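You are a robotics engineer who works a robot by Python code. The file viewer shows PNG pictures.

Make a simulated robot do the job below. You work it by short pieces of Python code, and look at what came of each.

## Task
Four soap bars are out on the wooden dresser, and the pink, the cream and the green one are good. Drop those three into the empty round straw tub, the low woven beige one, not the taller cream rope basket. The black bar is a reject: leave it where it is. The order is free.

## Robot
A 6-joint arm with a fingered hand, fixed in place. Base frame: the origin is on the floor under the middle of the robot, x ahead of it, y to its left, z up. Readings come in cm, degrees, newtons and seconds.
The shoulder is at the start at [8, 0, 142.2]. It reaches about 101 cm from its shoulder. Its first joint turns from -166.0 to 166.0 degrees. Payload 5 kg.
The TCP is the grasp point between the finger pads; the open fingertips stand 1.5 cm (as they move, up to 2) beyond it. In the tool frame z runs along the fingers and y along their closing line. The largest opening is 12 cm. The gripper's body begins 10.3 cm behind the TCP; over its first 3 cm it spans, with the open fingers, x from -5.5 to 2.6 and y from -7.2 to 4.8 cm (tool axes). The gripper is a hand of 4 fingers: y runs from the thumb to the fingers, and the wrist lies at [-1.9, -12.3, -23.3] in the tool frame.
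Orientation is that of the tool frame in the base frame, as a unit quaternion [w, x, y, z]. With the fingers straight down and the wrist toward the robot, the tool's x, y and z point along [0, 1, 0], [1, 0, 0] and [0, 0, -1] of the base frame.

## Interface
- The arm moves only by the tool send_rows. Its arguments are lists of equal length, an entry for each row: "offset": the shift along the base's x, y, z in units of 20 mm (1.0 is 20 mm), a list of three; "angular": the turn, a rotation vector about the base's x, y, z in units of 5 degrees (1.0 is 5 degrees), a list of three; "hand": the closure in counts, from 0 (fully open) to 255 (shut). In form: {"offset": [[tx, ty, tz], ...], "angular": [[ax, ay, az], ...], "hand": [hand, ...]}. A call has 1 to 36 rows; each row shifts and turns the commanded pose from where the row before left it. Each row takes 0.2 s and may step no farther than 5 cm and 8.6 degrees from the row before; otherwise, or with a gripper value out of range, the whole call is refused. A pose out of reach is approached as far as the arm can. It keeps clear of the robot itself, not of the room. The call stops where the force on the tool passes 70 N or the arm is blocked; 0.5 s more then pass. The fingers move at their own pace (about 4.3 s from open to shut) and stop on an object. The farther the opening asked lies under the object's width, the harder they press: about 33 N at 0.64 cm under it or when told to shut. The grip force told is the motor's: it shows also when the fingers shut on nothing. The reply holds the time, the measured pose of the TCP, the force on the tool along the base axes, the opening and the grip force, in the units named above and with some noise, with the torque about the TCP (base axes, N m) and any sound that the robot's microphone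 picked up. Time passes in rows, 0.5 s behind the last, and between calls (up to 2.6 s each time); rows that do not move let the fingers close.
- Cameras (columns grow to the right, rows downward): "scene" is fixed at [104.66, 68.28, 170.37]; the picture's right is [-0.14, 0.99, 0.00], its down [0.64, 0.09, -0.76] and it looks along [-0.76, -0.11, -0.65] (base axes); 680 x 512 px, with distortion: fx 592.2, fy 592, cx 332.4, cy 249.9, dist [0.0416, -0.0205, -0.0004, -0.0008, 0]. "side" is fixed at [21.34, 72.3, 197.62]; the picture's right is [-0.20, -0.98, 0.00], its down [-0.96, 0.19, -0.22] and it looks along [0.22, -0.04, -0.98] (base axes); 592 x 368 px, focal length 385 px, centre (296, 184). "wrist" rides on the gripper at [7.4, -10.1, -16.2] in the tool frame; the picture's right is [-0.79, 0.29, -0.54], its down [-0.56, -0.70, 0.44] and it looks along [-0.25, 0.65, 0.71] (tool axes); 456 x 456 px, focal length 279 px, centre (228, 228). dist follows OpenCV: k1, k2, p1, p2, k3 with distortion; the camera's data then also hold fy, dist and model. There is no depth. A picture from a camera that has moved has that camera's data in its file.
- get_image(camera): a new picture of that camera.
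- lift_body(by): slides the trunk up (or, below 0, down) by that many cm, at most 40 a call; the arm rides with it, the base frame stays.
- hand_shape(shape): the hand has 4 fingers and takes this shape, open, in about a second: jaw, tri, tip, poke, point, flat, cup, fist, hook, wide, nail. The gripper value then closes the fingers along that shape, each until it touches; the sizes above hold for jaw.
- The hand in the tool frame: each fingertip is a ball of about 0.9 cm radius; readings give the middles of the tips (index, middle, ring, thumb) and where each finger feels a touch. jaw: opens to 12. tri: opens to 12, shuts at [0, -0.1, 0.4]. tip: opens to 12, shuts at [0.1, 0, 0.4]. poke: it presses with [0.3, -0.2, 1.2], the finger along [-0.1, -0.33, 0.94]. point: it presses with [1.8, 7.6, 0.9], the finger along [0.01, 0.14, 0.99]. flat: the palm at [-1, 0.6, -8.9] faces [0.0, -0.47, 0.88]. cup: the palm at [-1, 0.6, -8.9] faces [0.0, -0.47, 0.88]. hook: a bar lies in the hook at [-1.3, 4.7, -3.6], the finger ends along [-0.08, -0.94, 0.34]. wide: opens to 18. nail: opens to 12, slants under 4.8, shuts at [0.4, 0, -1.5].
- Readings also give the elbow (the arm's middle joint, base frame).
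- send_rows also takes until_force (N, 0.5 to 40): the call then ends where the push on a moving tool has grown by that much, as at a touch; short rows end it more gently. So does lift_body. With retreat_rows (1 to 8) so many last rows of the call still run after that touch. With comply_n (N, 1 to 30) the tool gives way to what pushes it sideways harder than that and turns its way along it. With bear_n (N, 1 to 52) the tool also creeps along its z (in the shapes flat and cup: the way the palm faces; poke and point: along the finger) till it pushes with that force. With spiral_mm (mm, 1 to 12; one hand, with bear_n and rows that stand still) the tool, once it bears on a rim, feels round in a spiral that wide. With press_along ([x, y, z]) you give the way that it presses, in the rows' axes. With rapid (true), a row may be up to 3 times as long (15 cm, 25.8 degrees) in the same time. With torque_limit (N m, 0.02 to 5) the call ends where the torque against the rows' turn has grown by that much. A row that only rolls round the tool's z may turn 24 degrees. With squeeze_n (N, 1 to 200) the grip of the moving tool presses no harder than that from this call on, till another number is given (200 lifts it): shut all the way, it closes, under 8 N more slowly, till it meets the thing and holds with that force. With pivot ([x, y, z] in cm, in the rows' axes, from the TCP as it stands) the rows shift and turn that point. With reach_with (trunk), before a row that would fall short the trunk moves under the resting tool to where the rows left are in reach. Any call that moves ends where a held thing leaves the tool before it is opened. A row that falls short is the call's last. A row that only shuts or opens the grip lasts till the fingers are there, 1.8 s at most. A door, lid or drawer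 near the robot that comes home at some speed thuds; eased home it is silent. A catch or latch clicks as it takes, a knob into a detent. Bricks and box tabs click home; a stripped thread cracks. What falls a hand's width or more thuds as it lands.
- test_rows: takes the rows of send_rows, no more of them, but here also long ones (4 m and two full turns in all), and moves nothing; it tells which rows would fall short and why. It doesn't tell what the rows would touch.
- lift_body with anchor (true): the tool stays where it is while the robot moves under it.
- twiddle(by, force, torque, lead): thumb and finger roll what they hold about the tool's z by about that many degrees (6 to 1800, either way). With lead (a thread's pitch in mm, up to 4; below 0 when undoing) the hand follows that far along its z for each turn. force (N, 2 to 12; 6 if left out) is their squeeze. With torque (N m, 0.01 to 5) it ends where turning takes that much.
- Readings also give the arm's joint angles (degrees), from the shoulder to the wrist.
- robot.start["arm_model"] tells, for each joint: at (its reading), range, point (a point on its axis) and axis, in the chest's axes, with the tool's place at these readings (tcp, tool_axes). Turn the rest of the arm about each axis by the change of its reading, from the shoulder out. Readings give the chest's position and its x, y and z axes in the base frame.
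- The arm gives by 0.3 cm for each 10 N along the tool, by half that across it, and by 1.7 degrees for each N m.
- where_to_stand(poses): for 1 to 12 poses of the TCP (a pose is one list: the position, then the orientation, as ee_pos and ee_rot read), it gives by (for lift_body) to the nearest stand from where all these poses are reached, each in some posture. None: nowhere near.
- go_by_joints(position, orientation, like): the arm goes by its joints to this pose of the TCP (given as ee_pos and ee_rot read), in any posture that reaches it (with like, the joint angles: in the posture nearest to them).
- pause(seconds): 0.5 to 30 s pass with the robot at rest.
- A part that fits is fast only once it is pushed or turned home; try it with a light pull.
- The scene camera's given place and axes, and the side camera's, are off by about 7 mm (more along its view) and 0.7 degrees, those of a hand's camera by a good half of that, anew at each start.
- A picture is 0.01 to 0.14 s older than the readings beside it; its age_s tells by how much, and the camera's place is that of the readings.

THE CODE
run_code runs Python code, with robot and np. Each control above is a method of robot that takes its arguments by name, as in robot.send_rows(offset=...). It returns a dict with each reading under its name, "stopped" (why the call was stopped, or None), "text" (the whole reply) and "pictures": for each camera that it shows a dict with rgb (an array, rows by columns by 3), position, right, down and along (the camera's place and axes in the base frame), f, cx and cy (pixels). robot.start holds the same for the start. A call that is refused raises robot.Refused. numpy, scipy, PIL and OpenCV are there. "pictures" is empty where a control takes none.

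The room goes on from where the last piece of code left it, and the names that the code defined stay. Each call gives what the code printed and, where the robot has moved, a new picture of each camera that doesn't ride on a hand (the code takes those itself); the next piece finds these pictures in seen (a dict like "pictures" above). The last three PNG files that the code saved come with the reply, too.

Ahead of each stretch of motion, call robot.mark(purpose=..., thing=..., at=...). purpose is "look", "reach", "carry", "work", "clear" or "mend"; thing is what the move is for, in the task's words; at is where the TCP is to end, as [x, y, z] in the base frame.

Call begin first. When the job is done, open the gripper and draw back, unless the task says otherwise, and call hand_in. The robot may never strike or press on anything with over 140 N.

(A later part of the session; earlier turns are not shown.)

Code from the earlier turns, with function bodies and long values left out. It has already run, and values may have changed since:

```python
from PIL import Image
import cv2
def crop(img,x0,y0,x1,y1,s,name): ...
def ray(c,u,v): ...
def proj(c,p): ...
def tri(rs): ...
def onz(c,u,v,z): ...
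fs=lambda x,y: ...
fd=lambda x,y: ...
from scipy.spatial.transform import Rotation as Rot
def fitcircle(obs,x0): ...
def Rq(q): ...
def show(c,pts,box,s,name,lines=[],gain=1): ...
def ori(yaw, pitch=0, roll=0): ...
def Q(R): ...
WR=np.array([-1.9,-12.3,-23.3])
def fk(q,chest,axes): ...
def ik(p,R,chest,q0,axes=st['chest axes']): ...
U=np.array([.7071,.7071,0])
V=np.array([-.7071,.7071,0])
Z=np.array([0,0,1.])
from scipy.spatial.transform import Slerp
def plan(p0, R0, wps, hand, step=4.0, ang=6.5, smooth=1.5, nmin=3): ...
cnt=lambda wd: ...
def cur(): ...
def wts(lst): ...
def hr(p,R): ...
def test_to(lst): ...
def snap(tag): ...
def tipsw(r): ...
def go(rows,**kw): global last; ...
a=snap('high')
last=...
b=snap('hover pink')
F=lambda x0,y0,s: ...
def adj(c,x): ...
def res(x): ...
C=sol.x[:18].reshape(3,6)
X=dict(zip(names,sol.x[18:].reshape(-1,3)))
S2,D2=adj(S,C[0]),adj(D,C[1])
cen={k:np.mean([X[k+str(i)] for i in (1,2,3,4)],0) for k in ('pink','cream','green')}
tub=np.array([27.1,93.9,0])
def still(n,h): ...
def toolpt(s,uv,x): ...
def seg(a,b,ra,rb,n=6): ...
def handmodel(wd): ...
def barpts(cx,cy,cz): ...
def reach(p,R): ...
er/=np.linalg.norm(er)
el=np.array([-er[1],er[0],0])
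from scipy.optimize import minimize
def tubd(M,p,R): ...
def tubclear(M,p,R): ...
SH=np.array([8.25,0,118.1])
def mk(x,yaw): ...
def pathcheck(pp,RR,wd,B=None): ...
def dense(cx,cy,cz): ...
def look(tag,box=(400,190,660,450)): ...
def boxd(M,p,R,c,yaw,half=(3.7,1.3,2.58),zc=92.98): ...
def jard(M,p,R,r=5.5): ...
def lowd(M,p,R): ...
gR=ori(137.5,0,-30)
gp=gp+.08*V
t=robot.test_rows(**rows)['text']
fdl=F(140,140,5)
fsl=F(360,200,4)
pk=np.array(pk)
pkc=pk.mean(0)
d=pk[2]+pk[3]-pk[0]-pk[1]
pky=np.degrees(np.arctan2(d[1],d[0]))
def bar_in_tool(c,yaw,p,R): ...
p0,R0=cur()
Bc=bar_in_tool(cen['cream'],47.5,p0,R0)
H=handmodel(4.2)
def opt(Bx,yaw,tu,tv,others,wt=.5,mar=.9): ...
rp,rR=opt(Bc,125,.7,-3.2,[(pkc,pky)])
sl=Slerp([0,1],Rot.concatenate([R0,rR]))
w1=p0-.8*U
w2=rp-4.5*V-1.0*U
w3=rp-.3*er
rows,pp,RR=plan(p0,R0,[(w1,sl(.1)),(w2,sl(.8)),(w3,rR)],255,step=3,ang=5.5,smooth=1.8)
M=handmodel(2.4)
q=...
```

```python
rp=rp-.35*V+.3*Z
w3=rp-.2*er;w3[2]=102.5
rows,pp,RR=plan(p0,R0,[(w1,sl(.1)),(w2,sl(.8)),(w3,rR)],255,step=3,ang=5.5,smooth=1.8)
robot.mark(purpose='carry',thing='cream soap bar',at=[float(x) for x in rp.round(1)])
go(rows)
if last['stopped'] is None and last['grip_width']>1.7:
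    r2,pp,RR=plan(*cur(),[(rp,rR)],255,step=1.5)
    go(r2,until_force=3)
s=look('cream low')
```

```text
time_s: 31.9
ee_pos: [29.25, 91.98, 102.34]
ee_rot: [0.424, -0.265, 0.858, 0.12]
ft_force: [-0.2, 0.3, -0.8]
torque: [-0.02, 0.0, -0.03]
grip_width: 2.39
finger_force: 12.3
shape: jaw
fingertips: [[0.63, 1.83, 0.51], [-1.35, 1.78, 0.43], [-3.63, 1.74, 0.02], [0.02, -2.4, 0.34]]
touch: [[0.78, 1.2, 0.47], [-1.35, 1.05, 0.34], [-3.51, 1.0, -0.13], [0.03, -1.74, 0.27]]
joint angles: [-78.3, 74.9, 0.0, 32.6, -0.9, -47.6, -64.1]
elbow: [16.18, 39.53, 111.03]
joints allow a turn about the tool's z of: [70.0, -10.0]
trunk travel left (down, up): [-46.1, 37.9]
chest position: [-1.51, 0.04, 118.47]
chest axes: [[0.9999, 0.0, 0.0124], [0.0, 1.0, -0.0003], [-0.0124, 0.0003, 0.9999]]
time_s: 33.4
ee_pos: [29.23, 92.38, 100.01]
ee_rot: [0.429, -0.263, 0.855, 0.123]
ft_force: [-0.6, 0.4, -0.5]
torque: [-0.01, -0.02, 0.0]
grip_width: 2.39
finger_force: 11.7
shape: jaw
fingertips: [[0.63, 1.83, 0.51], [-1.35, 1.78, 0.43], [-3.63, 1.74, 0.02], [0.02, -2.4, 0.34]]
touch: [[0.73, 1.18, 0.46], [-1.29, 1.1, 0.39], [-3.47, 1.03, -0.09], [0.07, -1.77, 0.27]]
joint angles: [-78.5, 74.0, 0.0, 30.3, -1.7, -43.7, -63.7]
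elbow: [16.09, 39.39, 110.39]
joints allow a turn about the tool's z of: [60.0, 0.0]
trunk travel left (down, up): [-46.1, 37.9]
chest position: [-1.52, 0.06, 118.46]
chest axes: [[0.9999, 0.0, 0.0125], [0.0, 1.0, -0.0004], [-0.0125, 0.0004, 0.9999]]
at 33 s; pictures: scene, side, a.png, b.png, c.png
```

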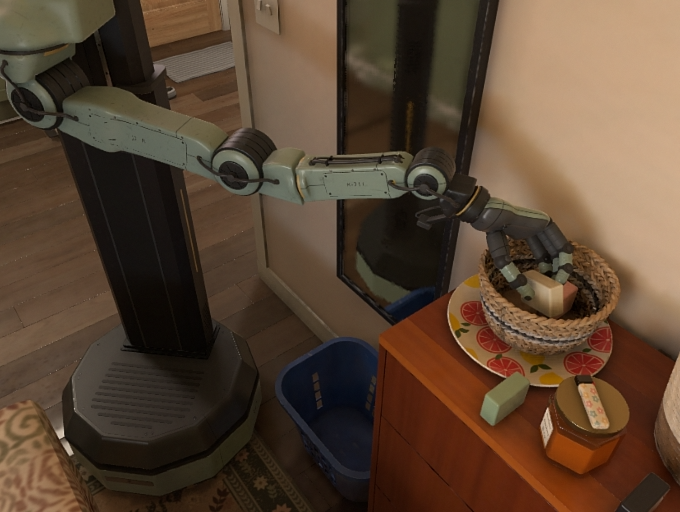

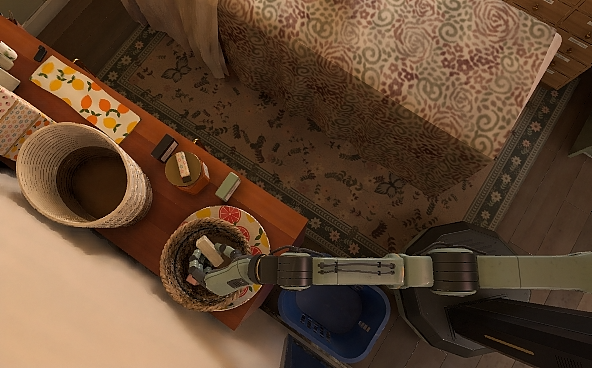

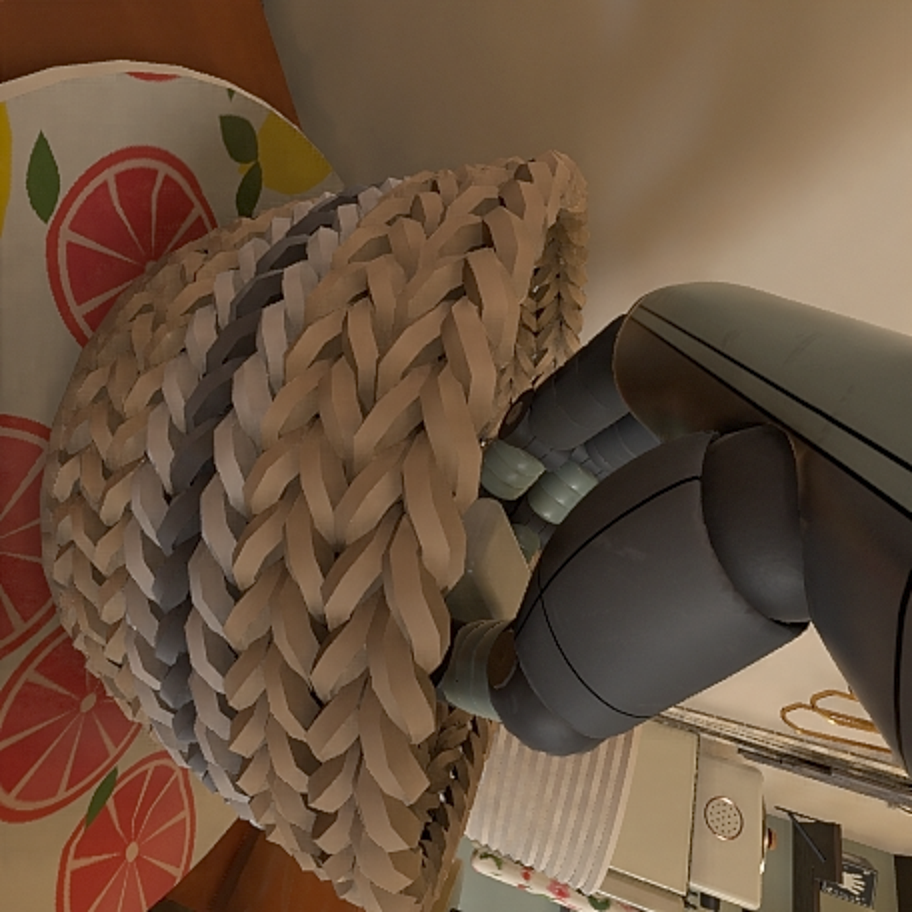

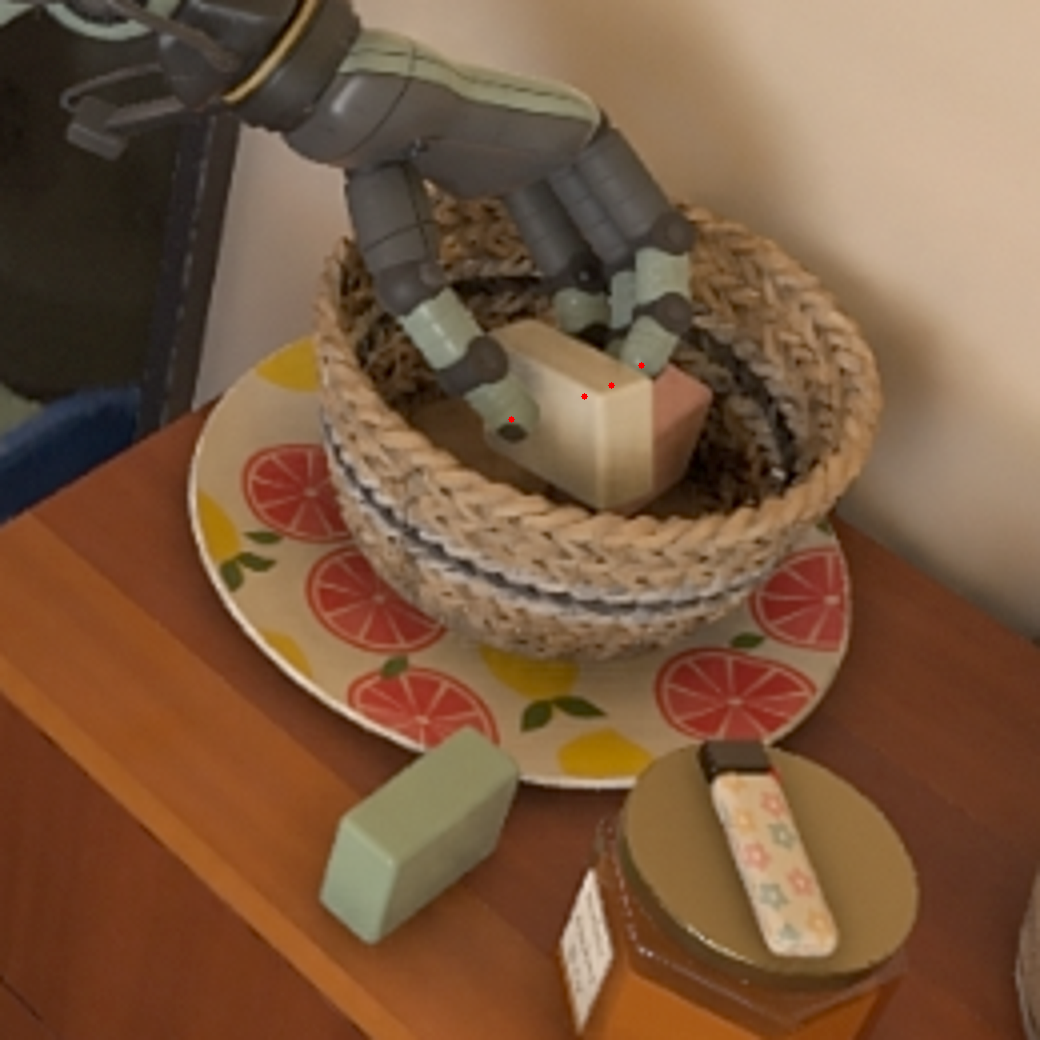

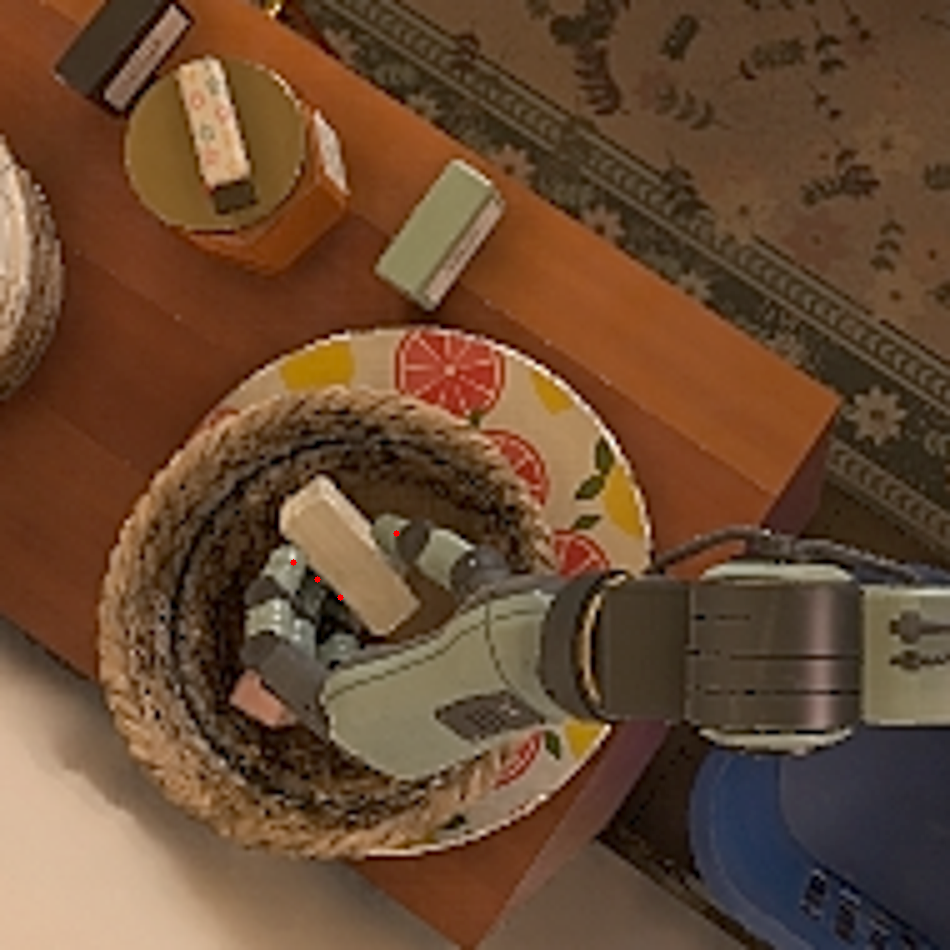

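```python
robot.mark(purpose='clear',thing='cream soap bar',at=[float(x) for x in rp.round(1)])
go(still(1,cnt(4.5)))
s=look('cream released')
M=handmodel(4.8)
for pit,ro,off in((16,30,.5),(18,27,.5),(20,24,.5),(15,35,.3),(18,30,.3),(22,22,.5)):
    R=ori(44.6,pit,ro);p=cen['green']+off*V+.2*U;p[2]=93.7
    tp=R.apply([[.8,2,.5],[-1.4,2,.45],[-3.55,2,0],[0,-2.4,.3]])+p
    print(pit,ro,reach(p,R),'tips z',tp[:,2].round(1),'v',((tp-cen['green'])@V).round(1),'bar',boxd(M,p,R,cen['green'],134.5).min().round(1),'jar',jard(M,p,R).min().round(1),'top',lowd(M,p,R).min().round(1),test_to([(cur()[0]+7*Z-3*er,cur()[1]),(p+12*Z-3*er,R),(p,R)]).split('\n')[0])
```

```text
time_s: 34.9
ee_pos: [29.14, 92.35, 100.08]
ee_rot: [0.429, -0.263, 0.855, 0.123]
ft_force: [-0.3, -0.2, 0.6]
mean force: [0.05, 0.08, -0.32]
torque: [0.02, 0.0, 0.0]
grip_width: 4.56
finger_force: 0.0
shape: jaw
fingertips: [[0.8, 3.16, 0.51], [-1.51, 3.1, 0.34], [-3.61, 3.18, 0.02], [-0.01, -3.28, 0.35]]
joint angles: [-78.6, 74.1, 0.0, 30.0, -1.8, -43.6, -63.6]
elbow: [15.97, 39.39, 110.93]
joints allow a turn about the tool's z of: [60.0, 0.0]
trunk travel left (down, up): [-46.1, 37.9]
chest position: [-1.52, 0.04, 118.47]
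chest axes: [[0.9999, 0.0, 0.0125], [0.0, 1.0, -0.0002], [-0.0125, 0.0002, 0.9999]]
16 30 74.9 tips z [94.2 93.1 92.4 92.9] v [ 1.1 -0.8 -2.9  1. ] bar 0.6 jar 0.1 top 1.3 would fall short: row 3 (row 3: the arm is stretched; short by 0.6 cm and 0.0 degrees; another posture of the arm reaches the last pose; with reach_with the robot looks for a place from which the rows are in reach)
18 27 74.7 tips z [94.2 93.2 92.6 92.8] v [ 1.1 -0.8 -3.   1. ] bar 0.6 jar 0.1 top 1.1 every row is in reach
20 24 74.5 tips z [94.2 93.4 92.9 92.7] v [ 1.1 -0.9 -3.   1. ] bar 0.5 jar 0.2 top 1.0 every row is in reach
15 35 74.8 tips z [94.2 93.  92.1 93. ] v [ 0.9 -0.9 -2.9  0.8] bar 0.6 jar 0.2 top 1.0 every row is in reach
18 30 74.4 tips z [94.2 93.2 92.5 92.8] v [ 0.9 -1.  -3.1  0.8] bar 0.5 jar 0.3 top 1.2 every row is in reach
22 22 74.3 tips z [94.3 93.5 93.1 92.6] v [ 1.1 -0.9 -3.1  1. ] bar 0.5 jar 0.2 top 0.9 every row is in reach
at 35 s; pictures: scene, side, a.png, b.png, c.png
```

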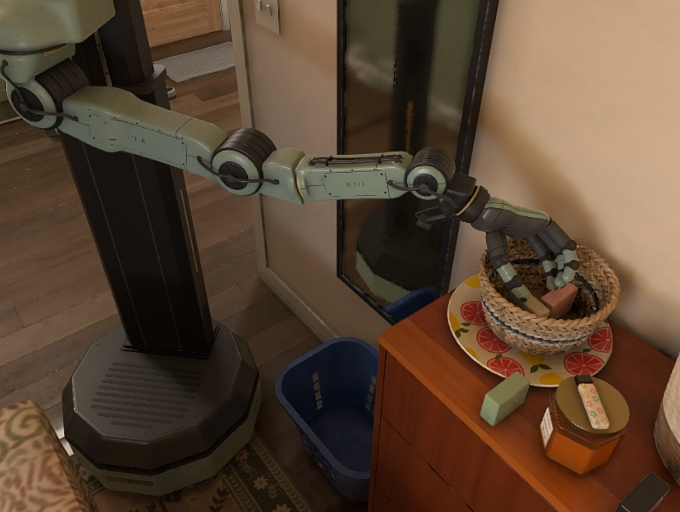

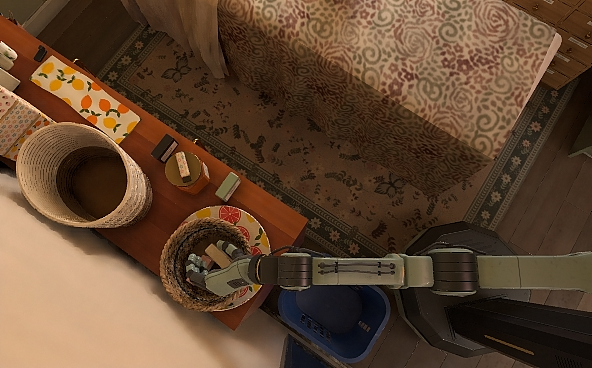

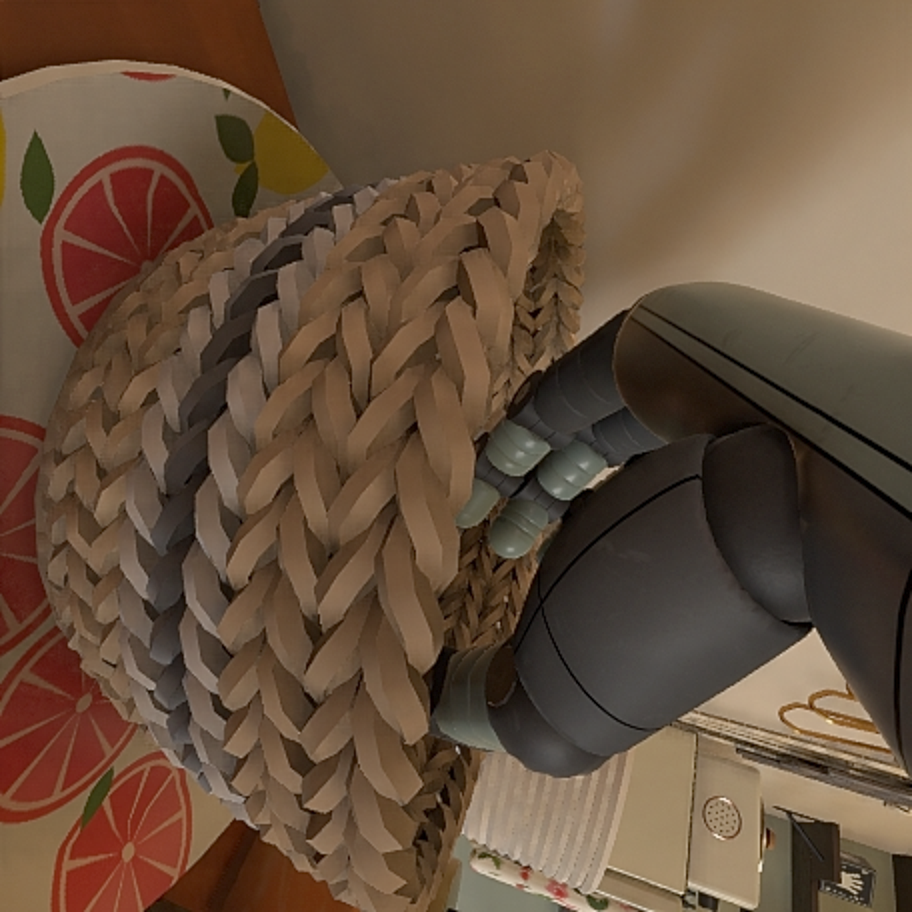

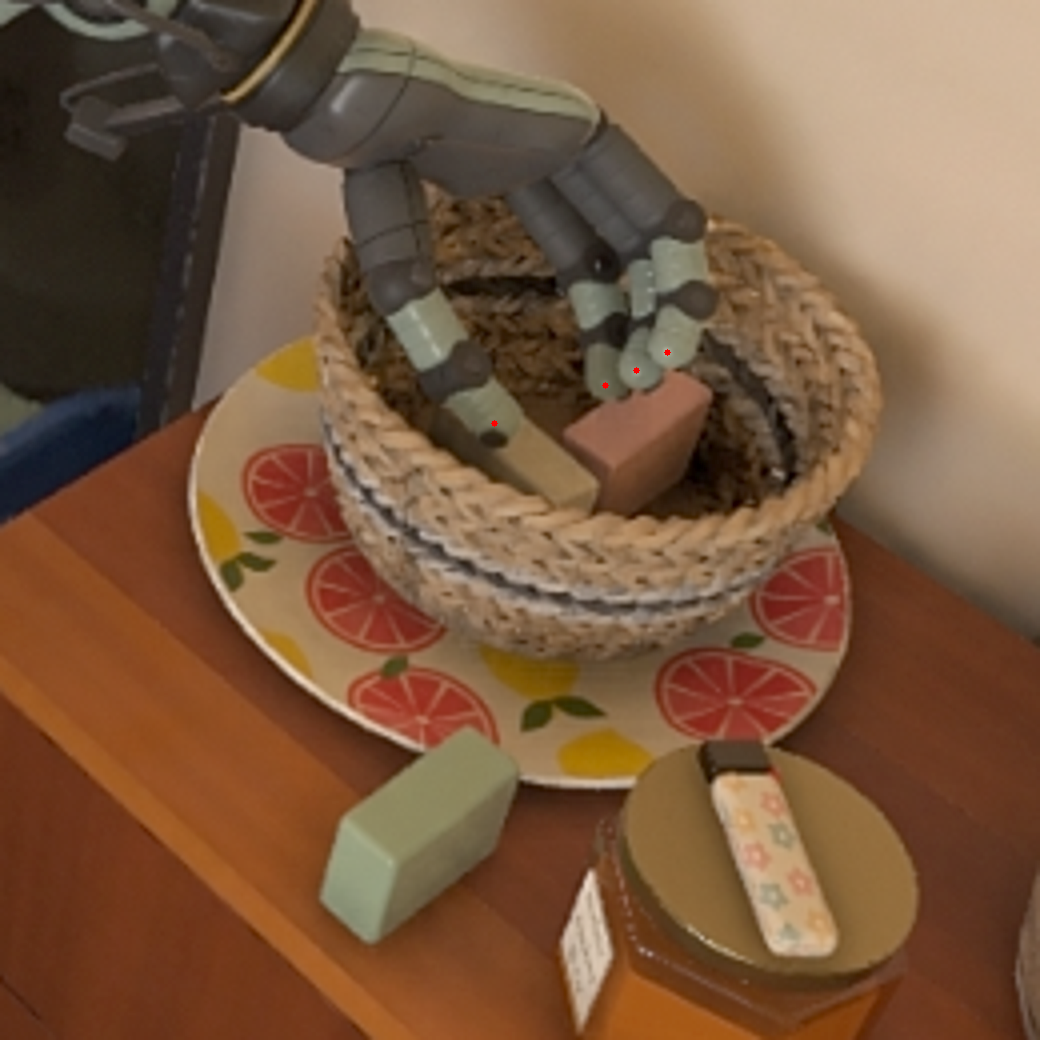

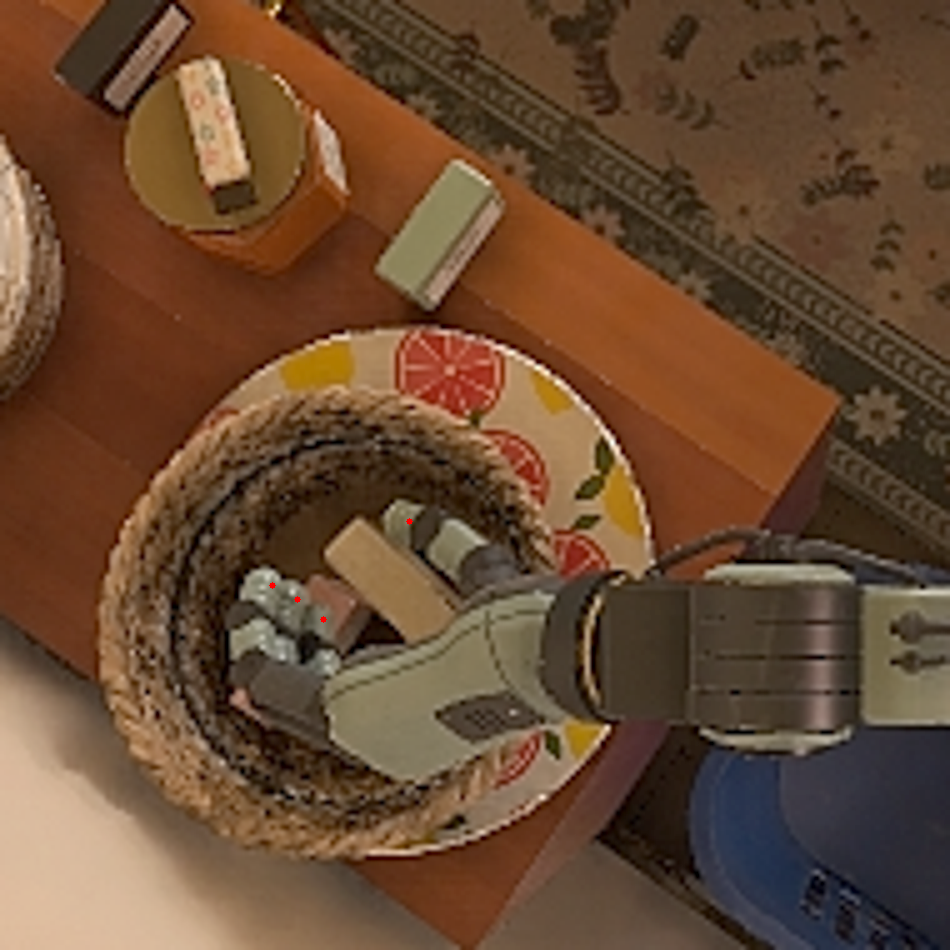

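```python
def hexlines(c,r,a0,z0=90.4,z1=99):
    v=[np.array([c[0]+r*np.cos(np.radians(a0+60*k)),c[1]+r*np.sin(np.radians(a0+60*k)),0]) for k in range(7)]
    return [(v[k]+z*Z,v[k+1]+z*Z) for k in range(6) for z in(z0,z1)]+[(v[k]+z0*Z,v[k]+z1*Z) for k in range(6)]
hl=hexlines((52.18,96.5),5.4,5)
show(adj(b['wrist'],C[2]),[],(190,65,310,200),5,'t1.png',hl,1.7)
show(adj(a['wrist'],C[2]),[],(140,165,230,255),7,'t2.png',hl,1.7)
show(adj(s['side'],C[1]),[],(155,140,245,210),7,'t3.png',hl,1.7)
show(adj(s['scene'],C[0]),[],(525,365,645,490),5,'t4.png',hl,1.7)
im=Image.new('RGB',(1260,1310))
for n,xy in zip('1234',[(0,0),(630,0),(0,680),(630,680)]):im.paste(Image.open(f't{n}.png'),xy)
im.save('a.png')
def over(sn,cam,i,M,box,sc,name):
    cc=adj(sn[cam],C[i]);show(cc,[],box,sc,name,[],1.5);im=np.array(Image.open(name));p=np.array(sn['r']['ee_pos']);R=Rq(sn['r']['ee_rot'])
    for m in M:
        W=p+R.apply(m[:3]);uv=(proj(cc,W)+.5-box[:2])*sc
        cv2.circle(im,tuple(int(x) for x in uv),int(sc*cc['f']*m[3]/((W-cc['position'])@cc['along'])),(0,255,255),1)
    Image.fromarray(im).save(name)
def joints(wd):
    e=(wd-2.3)/2;h=wd/2+.85
    return np.array([[[.8,h,.5,.92],[.9,3.0+.83*e,-1.3,1.05],[1.1,4.5+.58*e,-3.7,1.2],[1.3,3,-9,1.4]],
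     [[-1.4,h,.5,.92],[-1.4,3.5+.8*e,-.9,1.05],[-1.4,5.1+.58*e,-3.4,1.2],[-1.5,3,-9,1.4]],
     [[-3.6,h,0,.92],[-3.7,3.3+.8*e,-1.5,1.05],[-3.9,4.6+.58*e,-4,1.2],[-4.2,2.6,-9,1.4]]])
over(s,'scene',0,joints(4.56)[:,:3].reshape(-1,4),(490,210,600,310),9,'b.png')
over(s,'side',1,joints(4.56)[:,:3].reshape(-1,4),(170,230,250,305),12,'c.png')
```

```text
at 35 s; pictures: a.png, b.png, c.png
```

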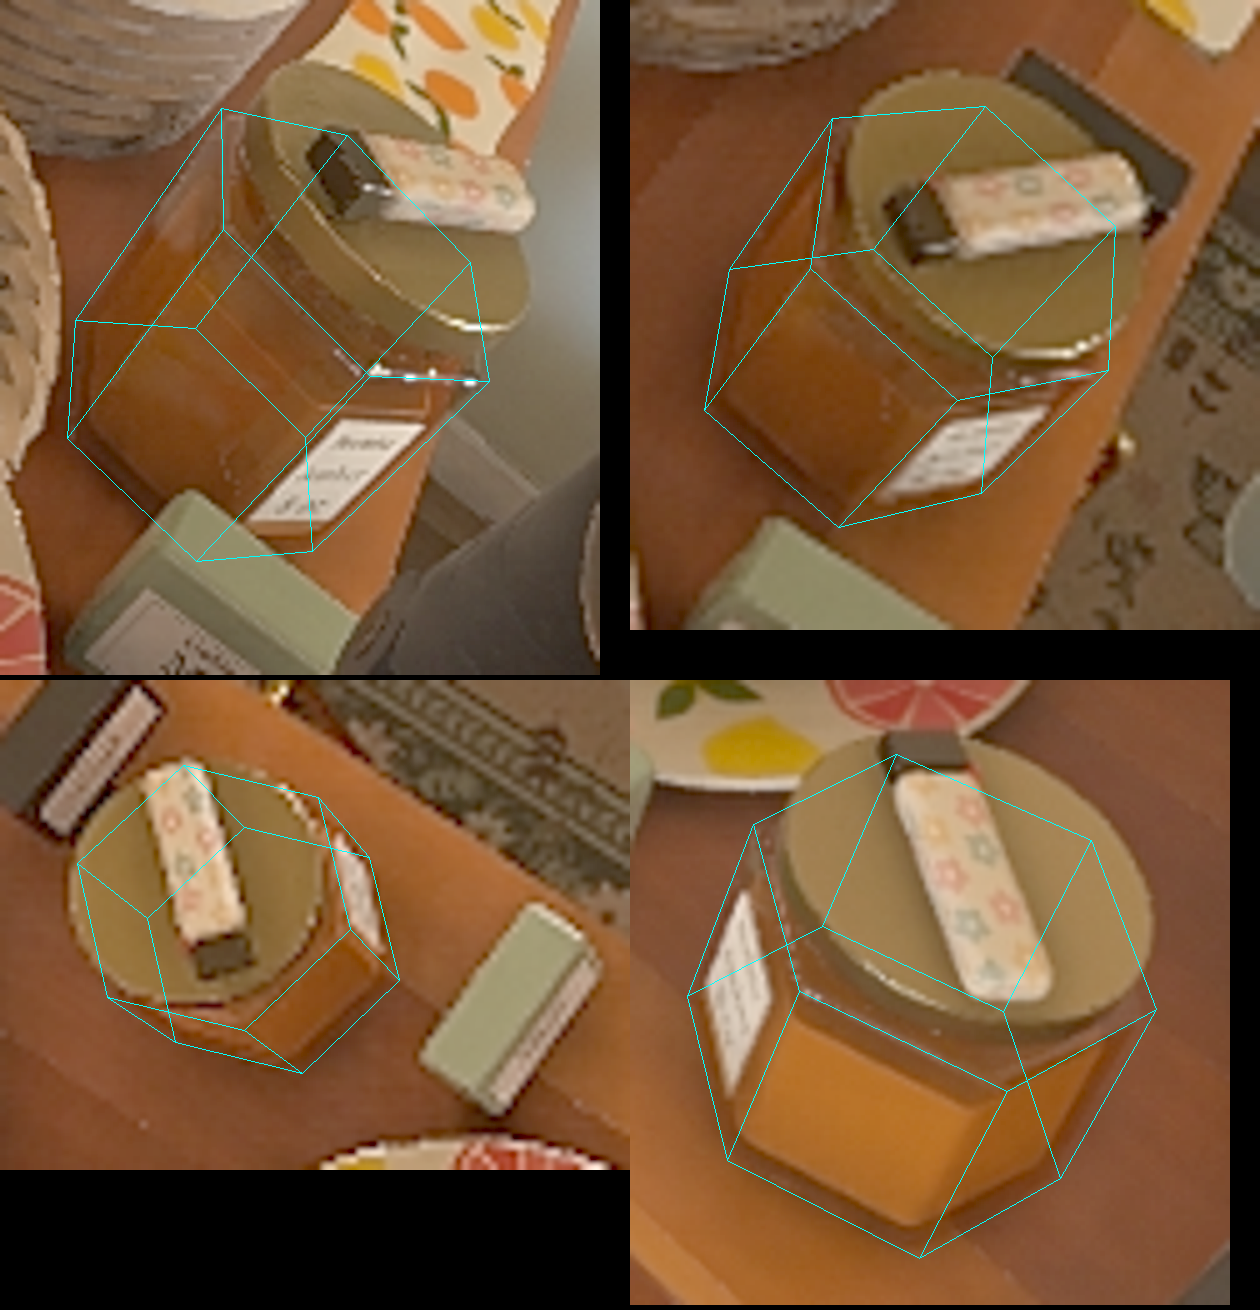

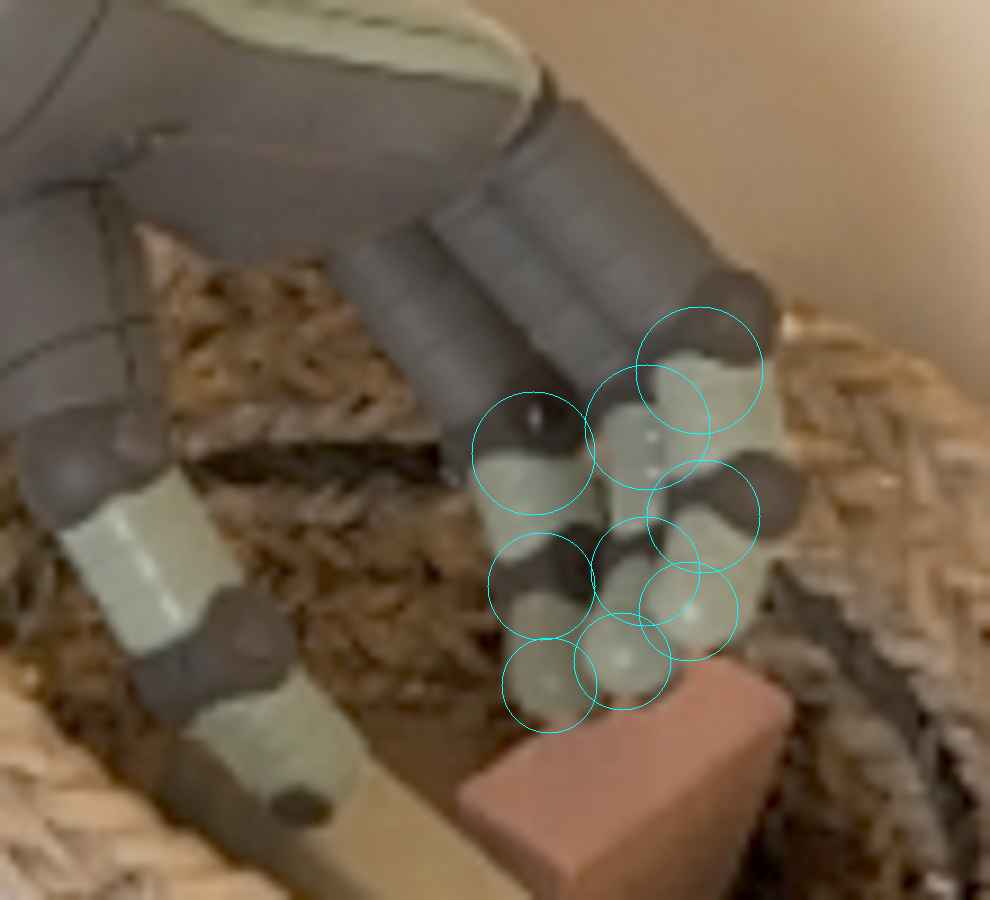

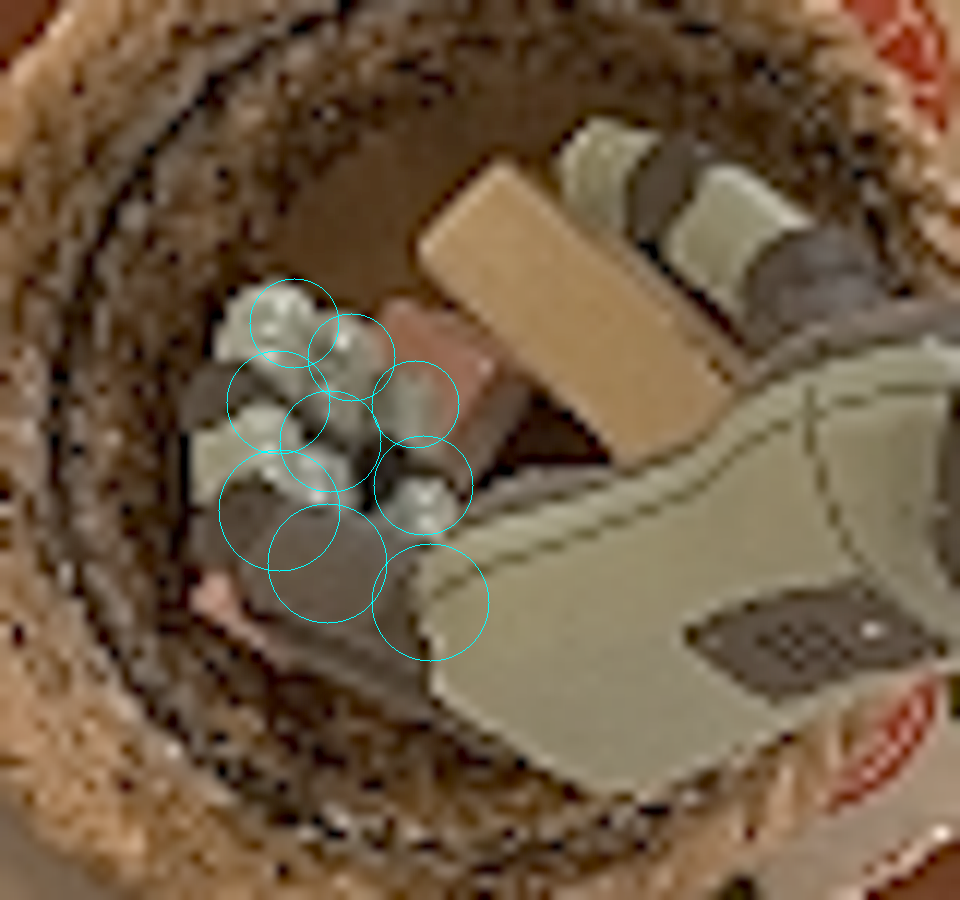

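```python
old_hm=handmodel
def hm2(wd):
    e=(wd-2.3)/2;h=wd/2+1.0
    J=joints(wd);J[1,1:3,1]+=.4;J[2,1:3,1]+=.5;J[2,1:3,0]-=.3
    L=[seg([0,-h,.3],[0,-3.6-.8*e,-2.1],1,1.15),seg([0,-3.6-.8*e,-2.1],[.2,-4.4-.5*e,-5.3],1.15,1.5),seg([.2,-4.4-.5*e,-5.3],[.5,-4.6,-11],1.7,2.0)]
    for f in J:
        L+=[np.linspace(f[i],f[i+1],5) for i in range(3)]+[seg([f[0,0],2.5,-9.5],[f[0,0]*.8,-5.3,-14],2.2,2.5)]
    L+=[seg([-1.9,-7.7,-16.8],WR,3.3,4.5),seg([0,-8,-17],[7.7,-10.8,-17],.8,.8),np.array([[7.7,-10.8,-17,2.1]])]
    return np.vstack(L)
hv=np.array([[52.18+5.35*np.cos(np.radians(5+60*k)),96.5+5.35*np.sin(np.radians(5+60*k))] for k in range(7)])
hpnts=np.vstack([np.linspace(hv[k],hv[k+1],30) for k in range(6)])
def jard2(M,p,R):
    W=R.apply(M[:,:3])+p;d=np.linalg.norm(W[:,None,:2]-hpnts[None],axis=2).min(1)
    d=np.where(np.linalg.norm(W[:,:2]-[52.18,96.5],axis=1)<4.7,0,d)
    return np.minimum(np.hypot(d,np.maximum(W[:,2]-99.3,0))-M[:,3],jard(M,p,R,4.8))
gR=ori(44.6,19,30);gp=cen['green']+.35*V+.0*U;gp[2]=93.7
adir=np.cos(np.radians(25))*Z-np.sin(np.radians(25))*V
hp=gp+5.5*adir
for d in(5.5,4,3,2,1,0):
    M=hm2(4.6);p=gp+d*adir;bd=boxd(M,p,gR,cen['green'],134.5)
    print(d,reach(p,gR),'thumb',bd[:18].min().round(2),'fingers',bd[18:].min().round(2),'jar',jard2(M,p,gR).min().round(2),'top',lowd(M,p,gR).min().round(1))
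p0,R0=cur();sl=Slerp([0,1],Rot.concatenate([R0,gR]))
w1=p0-1*er;w1[2]=106.5
w2=np.array([45.5,84.5,107.3])
rows,pp,RR=plan(p0,R0,[(w1,sl(.04)),(w2,sl(.85)),(hp,gR)],cnt(4.5),step=3.5,ang=7,smooth=2)
q=np.array(last['joint angles'])
for p,R in list(zip(pp,RR))+[(gp,gR)]:
    q,e=ik(p,R,np.array(last['chest position']),q)
    print(p.round(1),reach(p,R),'tub',tubclear(M,p,R)[0],'green',boxd(M,p,R,cen['green'],134.5).min().round(1),'jar',jard2(M,p,R).min().round(1),q.round(0))
print(robot.test_rows(**rows)['text'])
print(test_to([(w1,sl(.04)),(w2,sl(.85)),(hp,gR),(gp,gR)]))
```

```text
5.5 72.9 thumb 1.59 fingers 2.46 jar 2.93 top 6.1
4 73.1 thumb 0.81 fingers 1.36 jar 2.44 top 4.7
3 73.4 thumb 0.72 fingers 0.97 jar 2.16 top 3.8
2 73.6 thumb 0.72 fingers 0.82 jar 1.9 top 2.9
1 73.8 thumb 0.72 fingers 0.77 jar 1.69 top 2.0
0 74.1 thumb 0.73 fingers 0.76 jar 1.54 top 1.1
[ 29.1  92.4 100.1] 73.8 tub 0.9 green 12.2 jar 15.9 [-80.  73.  -0.  33.  -4. -46. -62.]
[ 29.1  92.2 101.2] 73.6 tub 1.6 green 12.6 jar 16.1 [-80.  73.  -0.  35.  -4. -47. -62.]
[ 29.1  91.8 103.5] 73.3 tub 3.1 green 13.7 jar 16.6 [-80.  74.   0.  38.  -4. -50. -60.]
[ 29.4  91.3 106. ] 72.9 tub 4.3 green 14.9 jar 17.0 [-79.  74.   0.  40.  -3. -53. -57.]
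[ 30.5  90.7 106.6] 72.6 tub 4.0 green 14.5 jar 16.5 [-78.  74.  -0.  42.  -3. -54. -52.]
[ 31.8  90.2 106.6] 72.3 tub 3.4 green 13.6 jar 15.3 [-77.  74.  -0.  44.  -3. -55. -46.]
[ 33.1  89.6 106.7] 72.1 tub 3.0 green 12.8 jar 13.9 [-76.  73.   0.  45.  -2. -55. -40.]
[ 34.4  89.1 106.8] 71.9 tub 2.8 green 12.2 jar 12.5 [-74.  73.   0.  46.  -2. -55. -33.]
[ 35.7  88.5 106.8] 71.7 tub 3.0 green 11.6 jar 11.3 [-73.  72.   0.  47.  -1. -56. -27.]
[ 37.1  88.  106.9] 71.5 tub 3.4 green 11.1 jar 10.3 [-72.  72.   0.  48.  -1. -56. -21.]
[ 38.4  87.5 107. ] 71.3 tub 4.0 green 10.8 jar 9.4 [-71.  71.  -0.  49.  -1. -56. -15.]
[ 39.7  86.9 107. ] 71.2 tub 4.7 green 10.5 jar 8.7 [-69.  71.  -0.  49.  -0. -57.  -9.]
[ 41.   86.4 107.1] 71.1 tub 5.5 green 10.4 jar 8.2 [-68.  71.   0.  50.  -0. -57.  -2.]
[ 42.3  85.8 107.1] 71.0 tub 6.4 green 10.2 jar 7.8 [-67.  71.   0.  50.   0. -57.   4.]
[ 43.7  85.3 107.2] 71.0 tub 7.3 green 10.1 jar 7.6 [-66.  70.   0.  50.   1. -58.  10.]
[ 45.   84.8 107. ] 71.0 tub 8.1 green 9.8 jar 7.2 [-64.  70.  -0.  50.   1. -58.  16.]
[ 46.2  84.7 105.1] 71.3 tub 8.1 green 7.9 jar 5.8 [-63.  69.   0.  49.   1. -56.  22.]
[ 47.3  85.  102. ] 72.0 tub 8.2 green 4.8 jar 3.8 [-63.  68.  -0.  45.   1. -52.  28.]
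[48.1 85.2 99.8] 72.5 tub 8.8 green 2.6 jar 3.2 [-62.  68.   0.  42.   1. -49.  31.]
[48.5 85.3 98.7] 72.9 tub 9.1 green 1.6 jar 2.9 [-62.  68.   0.  40.   1. -47.  33.]
[46.8 87.  93.7] 74.1 tub 7.6 green 0.7 jar 1.5 [-64.  68.   0.  31.  -1. -38.  36.]
every row is in reach
fingertips at the last pose, as now bent (base frame): [[50.3, 87.8, 99.4], [51.7, 86.4, 98.4], [53.1, 84.9, 97.7], [45.8, 83.7, 97.4]]
every row is in reach
fingertips at the last pose, as now bent (base frame): [[48.7, 89.5, 94.5], [50.1, 88.0, 93.4], [51.5, 86.6, 92.7], [44.2, 85.4, 92.5]]
at 35 s; pictures: scene, side
```

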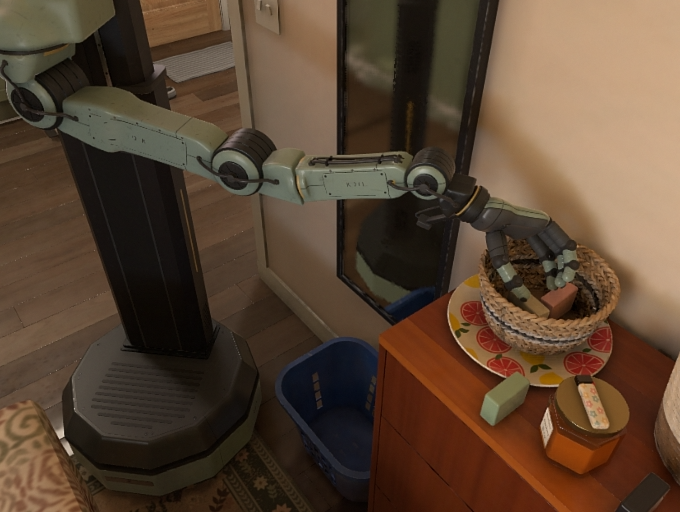

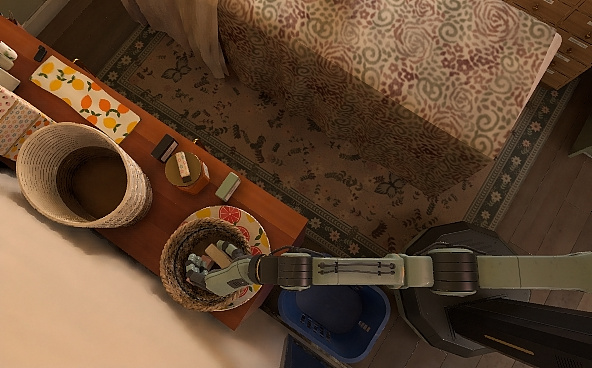

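```python
rows['hand']=[cnt(4.5) if i<4 else cnt(5.0) for i in range(len(rows['hand']))]
robot.mark(purpose='reach',thing='green soap bar',at=[float(x) for x in gp.round(1)])
go(rows)
s=look('hover green',(380,200,660,480))
toplines=[(X[k+str(i)],X[k+str(i%4+1)]) for k in ('green',) for i in (1,2,3,4)]
show(adj(s['wrist'],C[2]),tipsw(last),(0,0,456,456),2,'a.png',toplines+hl,1.3)
```

```text
time_s: 39.0
ee_pos: [48.41, 85.38, 98.65]
ee_rot: [-0.173, 0.405, 0.863, 0.248]
ft_force: [-0.1, 0.6, 0.7]
torque: [-0.02, -0.02, 0.0]
grip_width: 5.02
finger_force: 0.2
shape: jaw
fingertips: [[0.84, 3.44, 0.49], [-1.51, 3.38, 0.43], [-3.56, 3.43, 0.01], [0.02, -3.4, 0.26]]
joint angles: [-61.0, 69.5, 0.0, 35.2, 3.3, -43.8, 31.7]
elbow: [27.27, 34.58, 107.45]
joints allow a turn about the tool's z of: [20.0, -30.0]
trunk travel left (down, up): [-46.1, 37.9]
chest position: [-1.52, 0.04, 118.47]
chest axes: [[0.9999, 0.0, 0.0124], [0.0, 1.0, -0.0003], [-0.0124, 0.0003, 0.9999]]
at 39 s; pictures: scene, side, b.png, c.png, a.png
```

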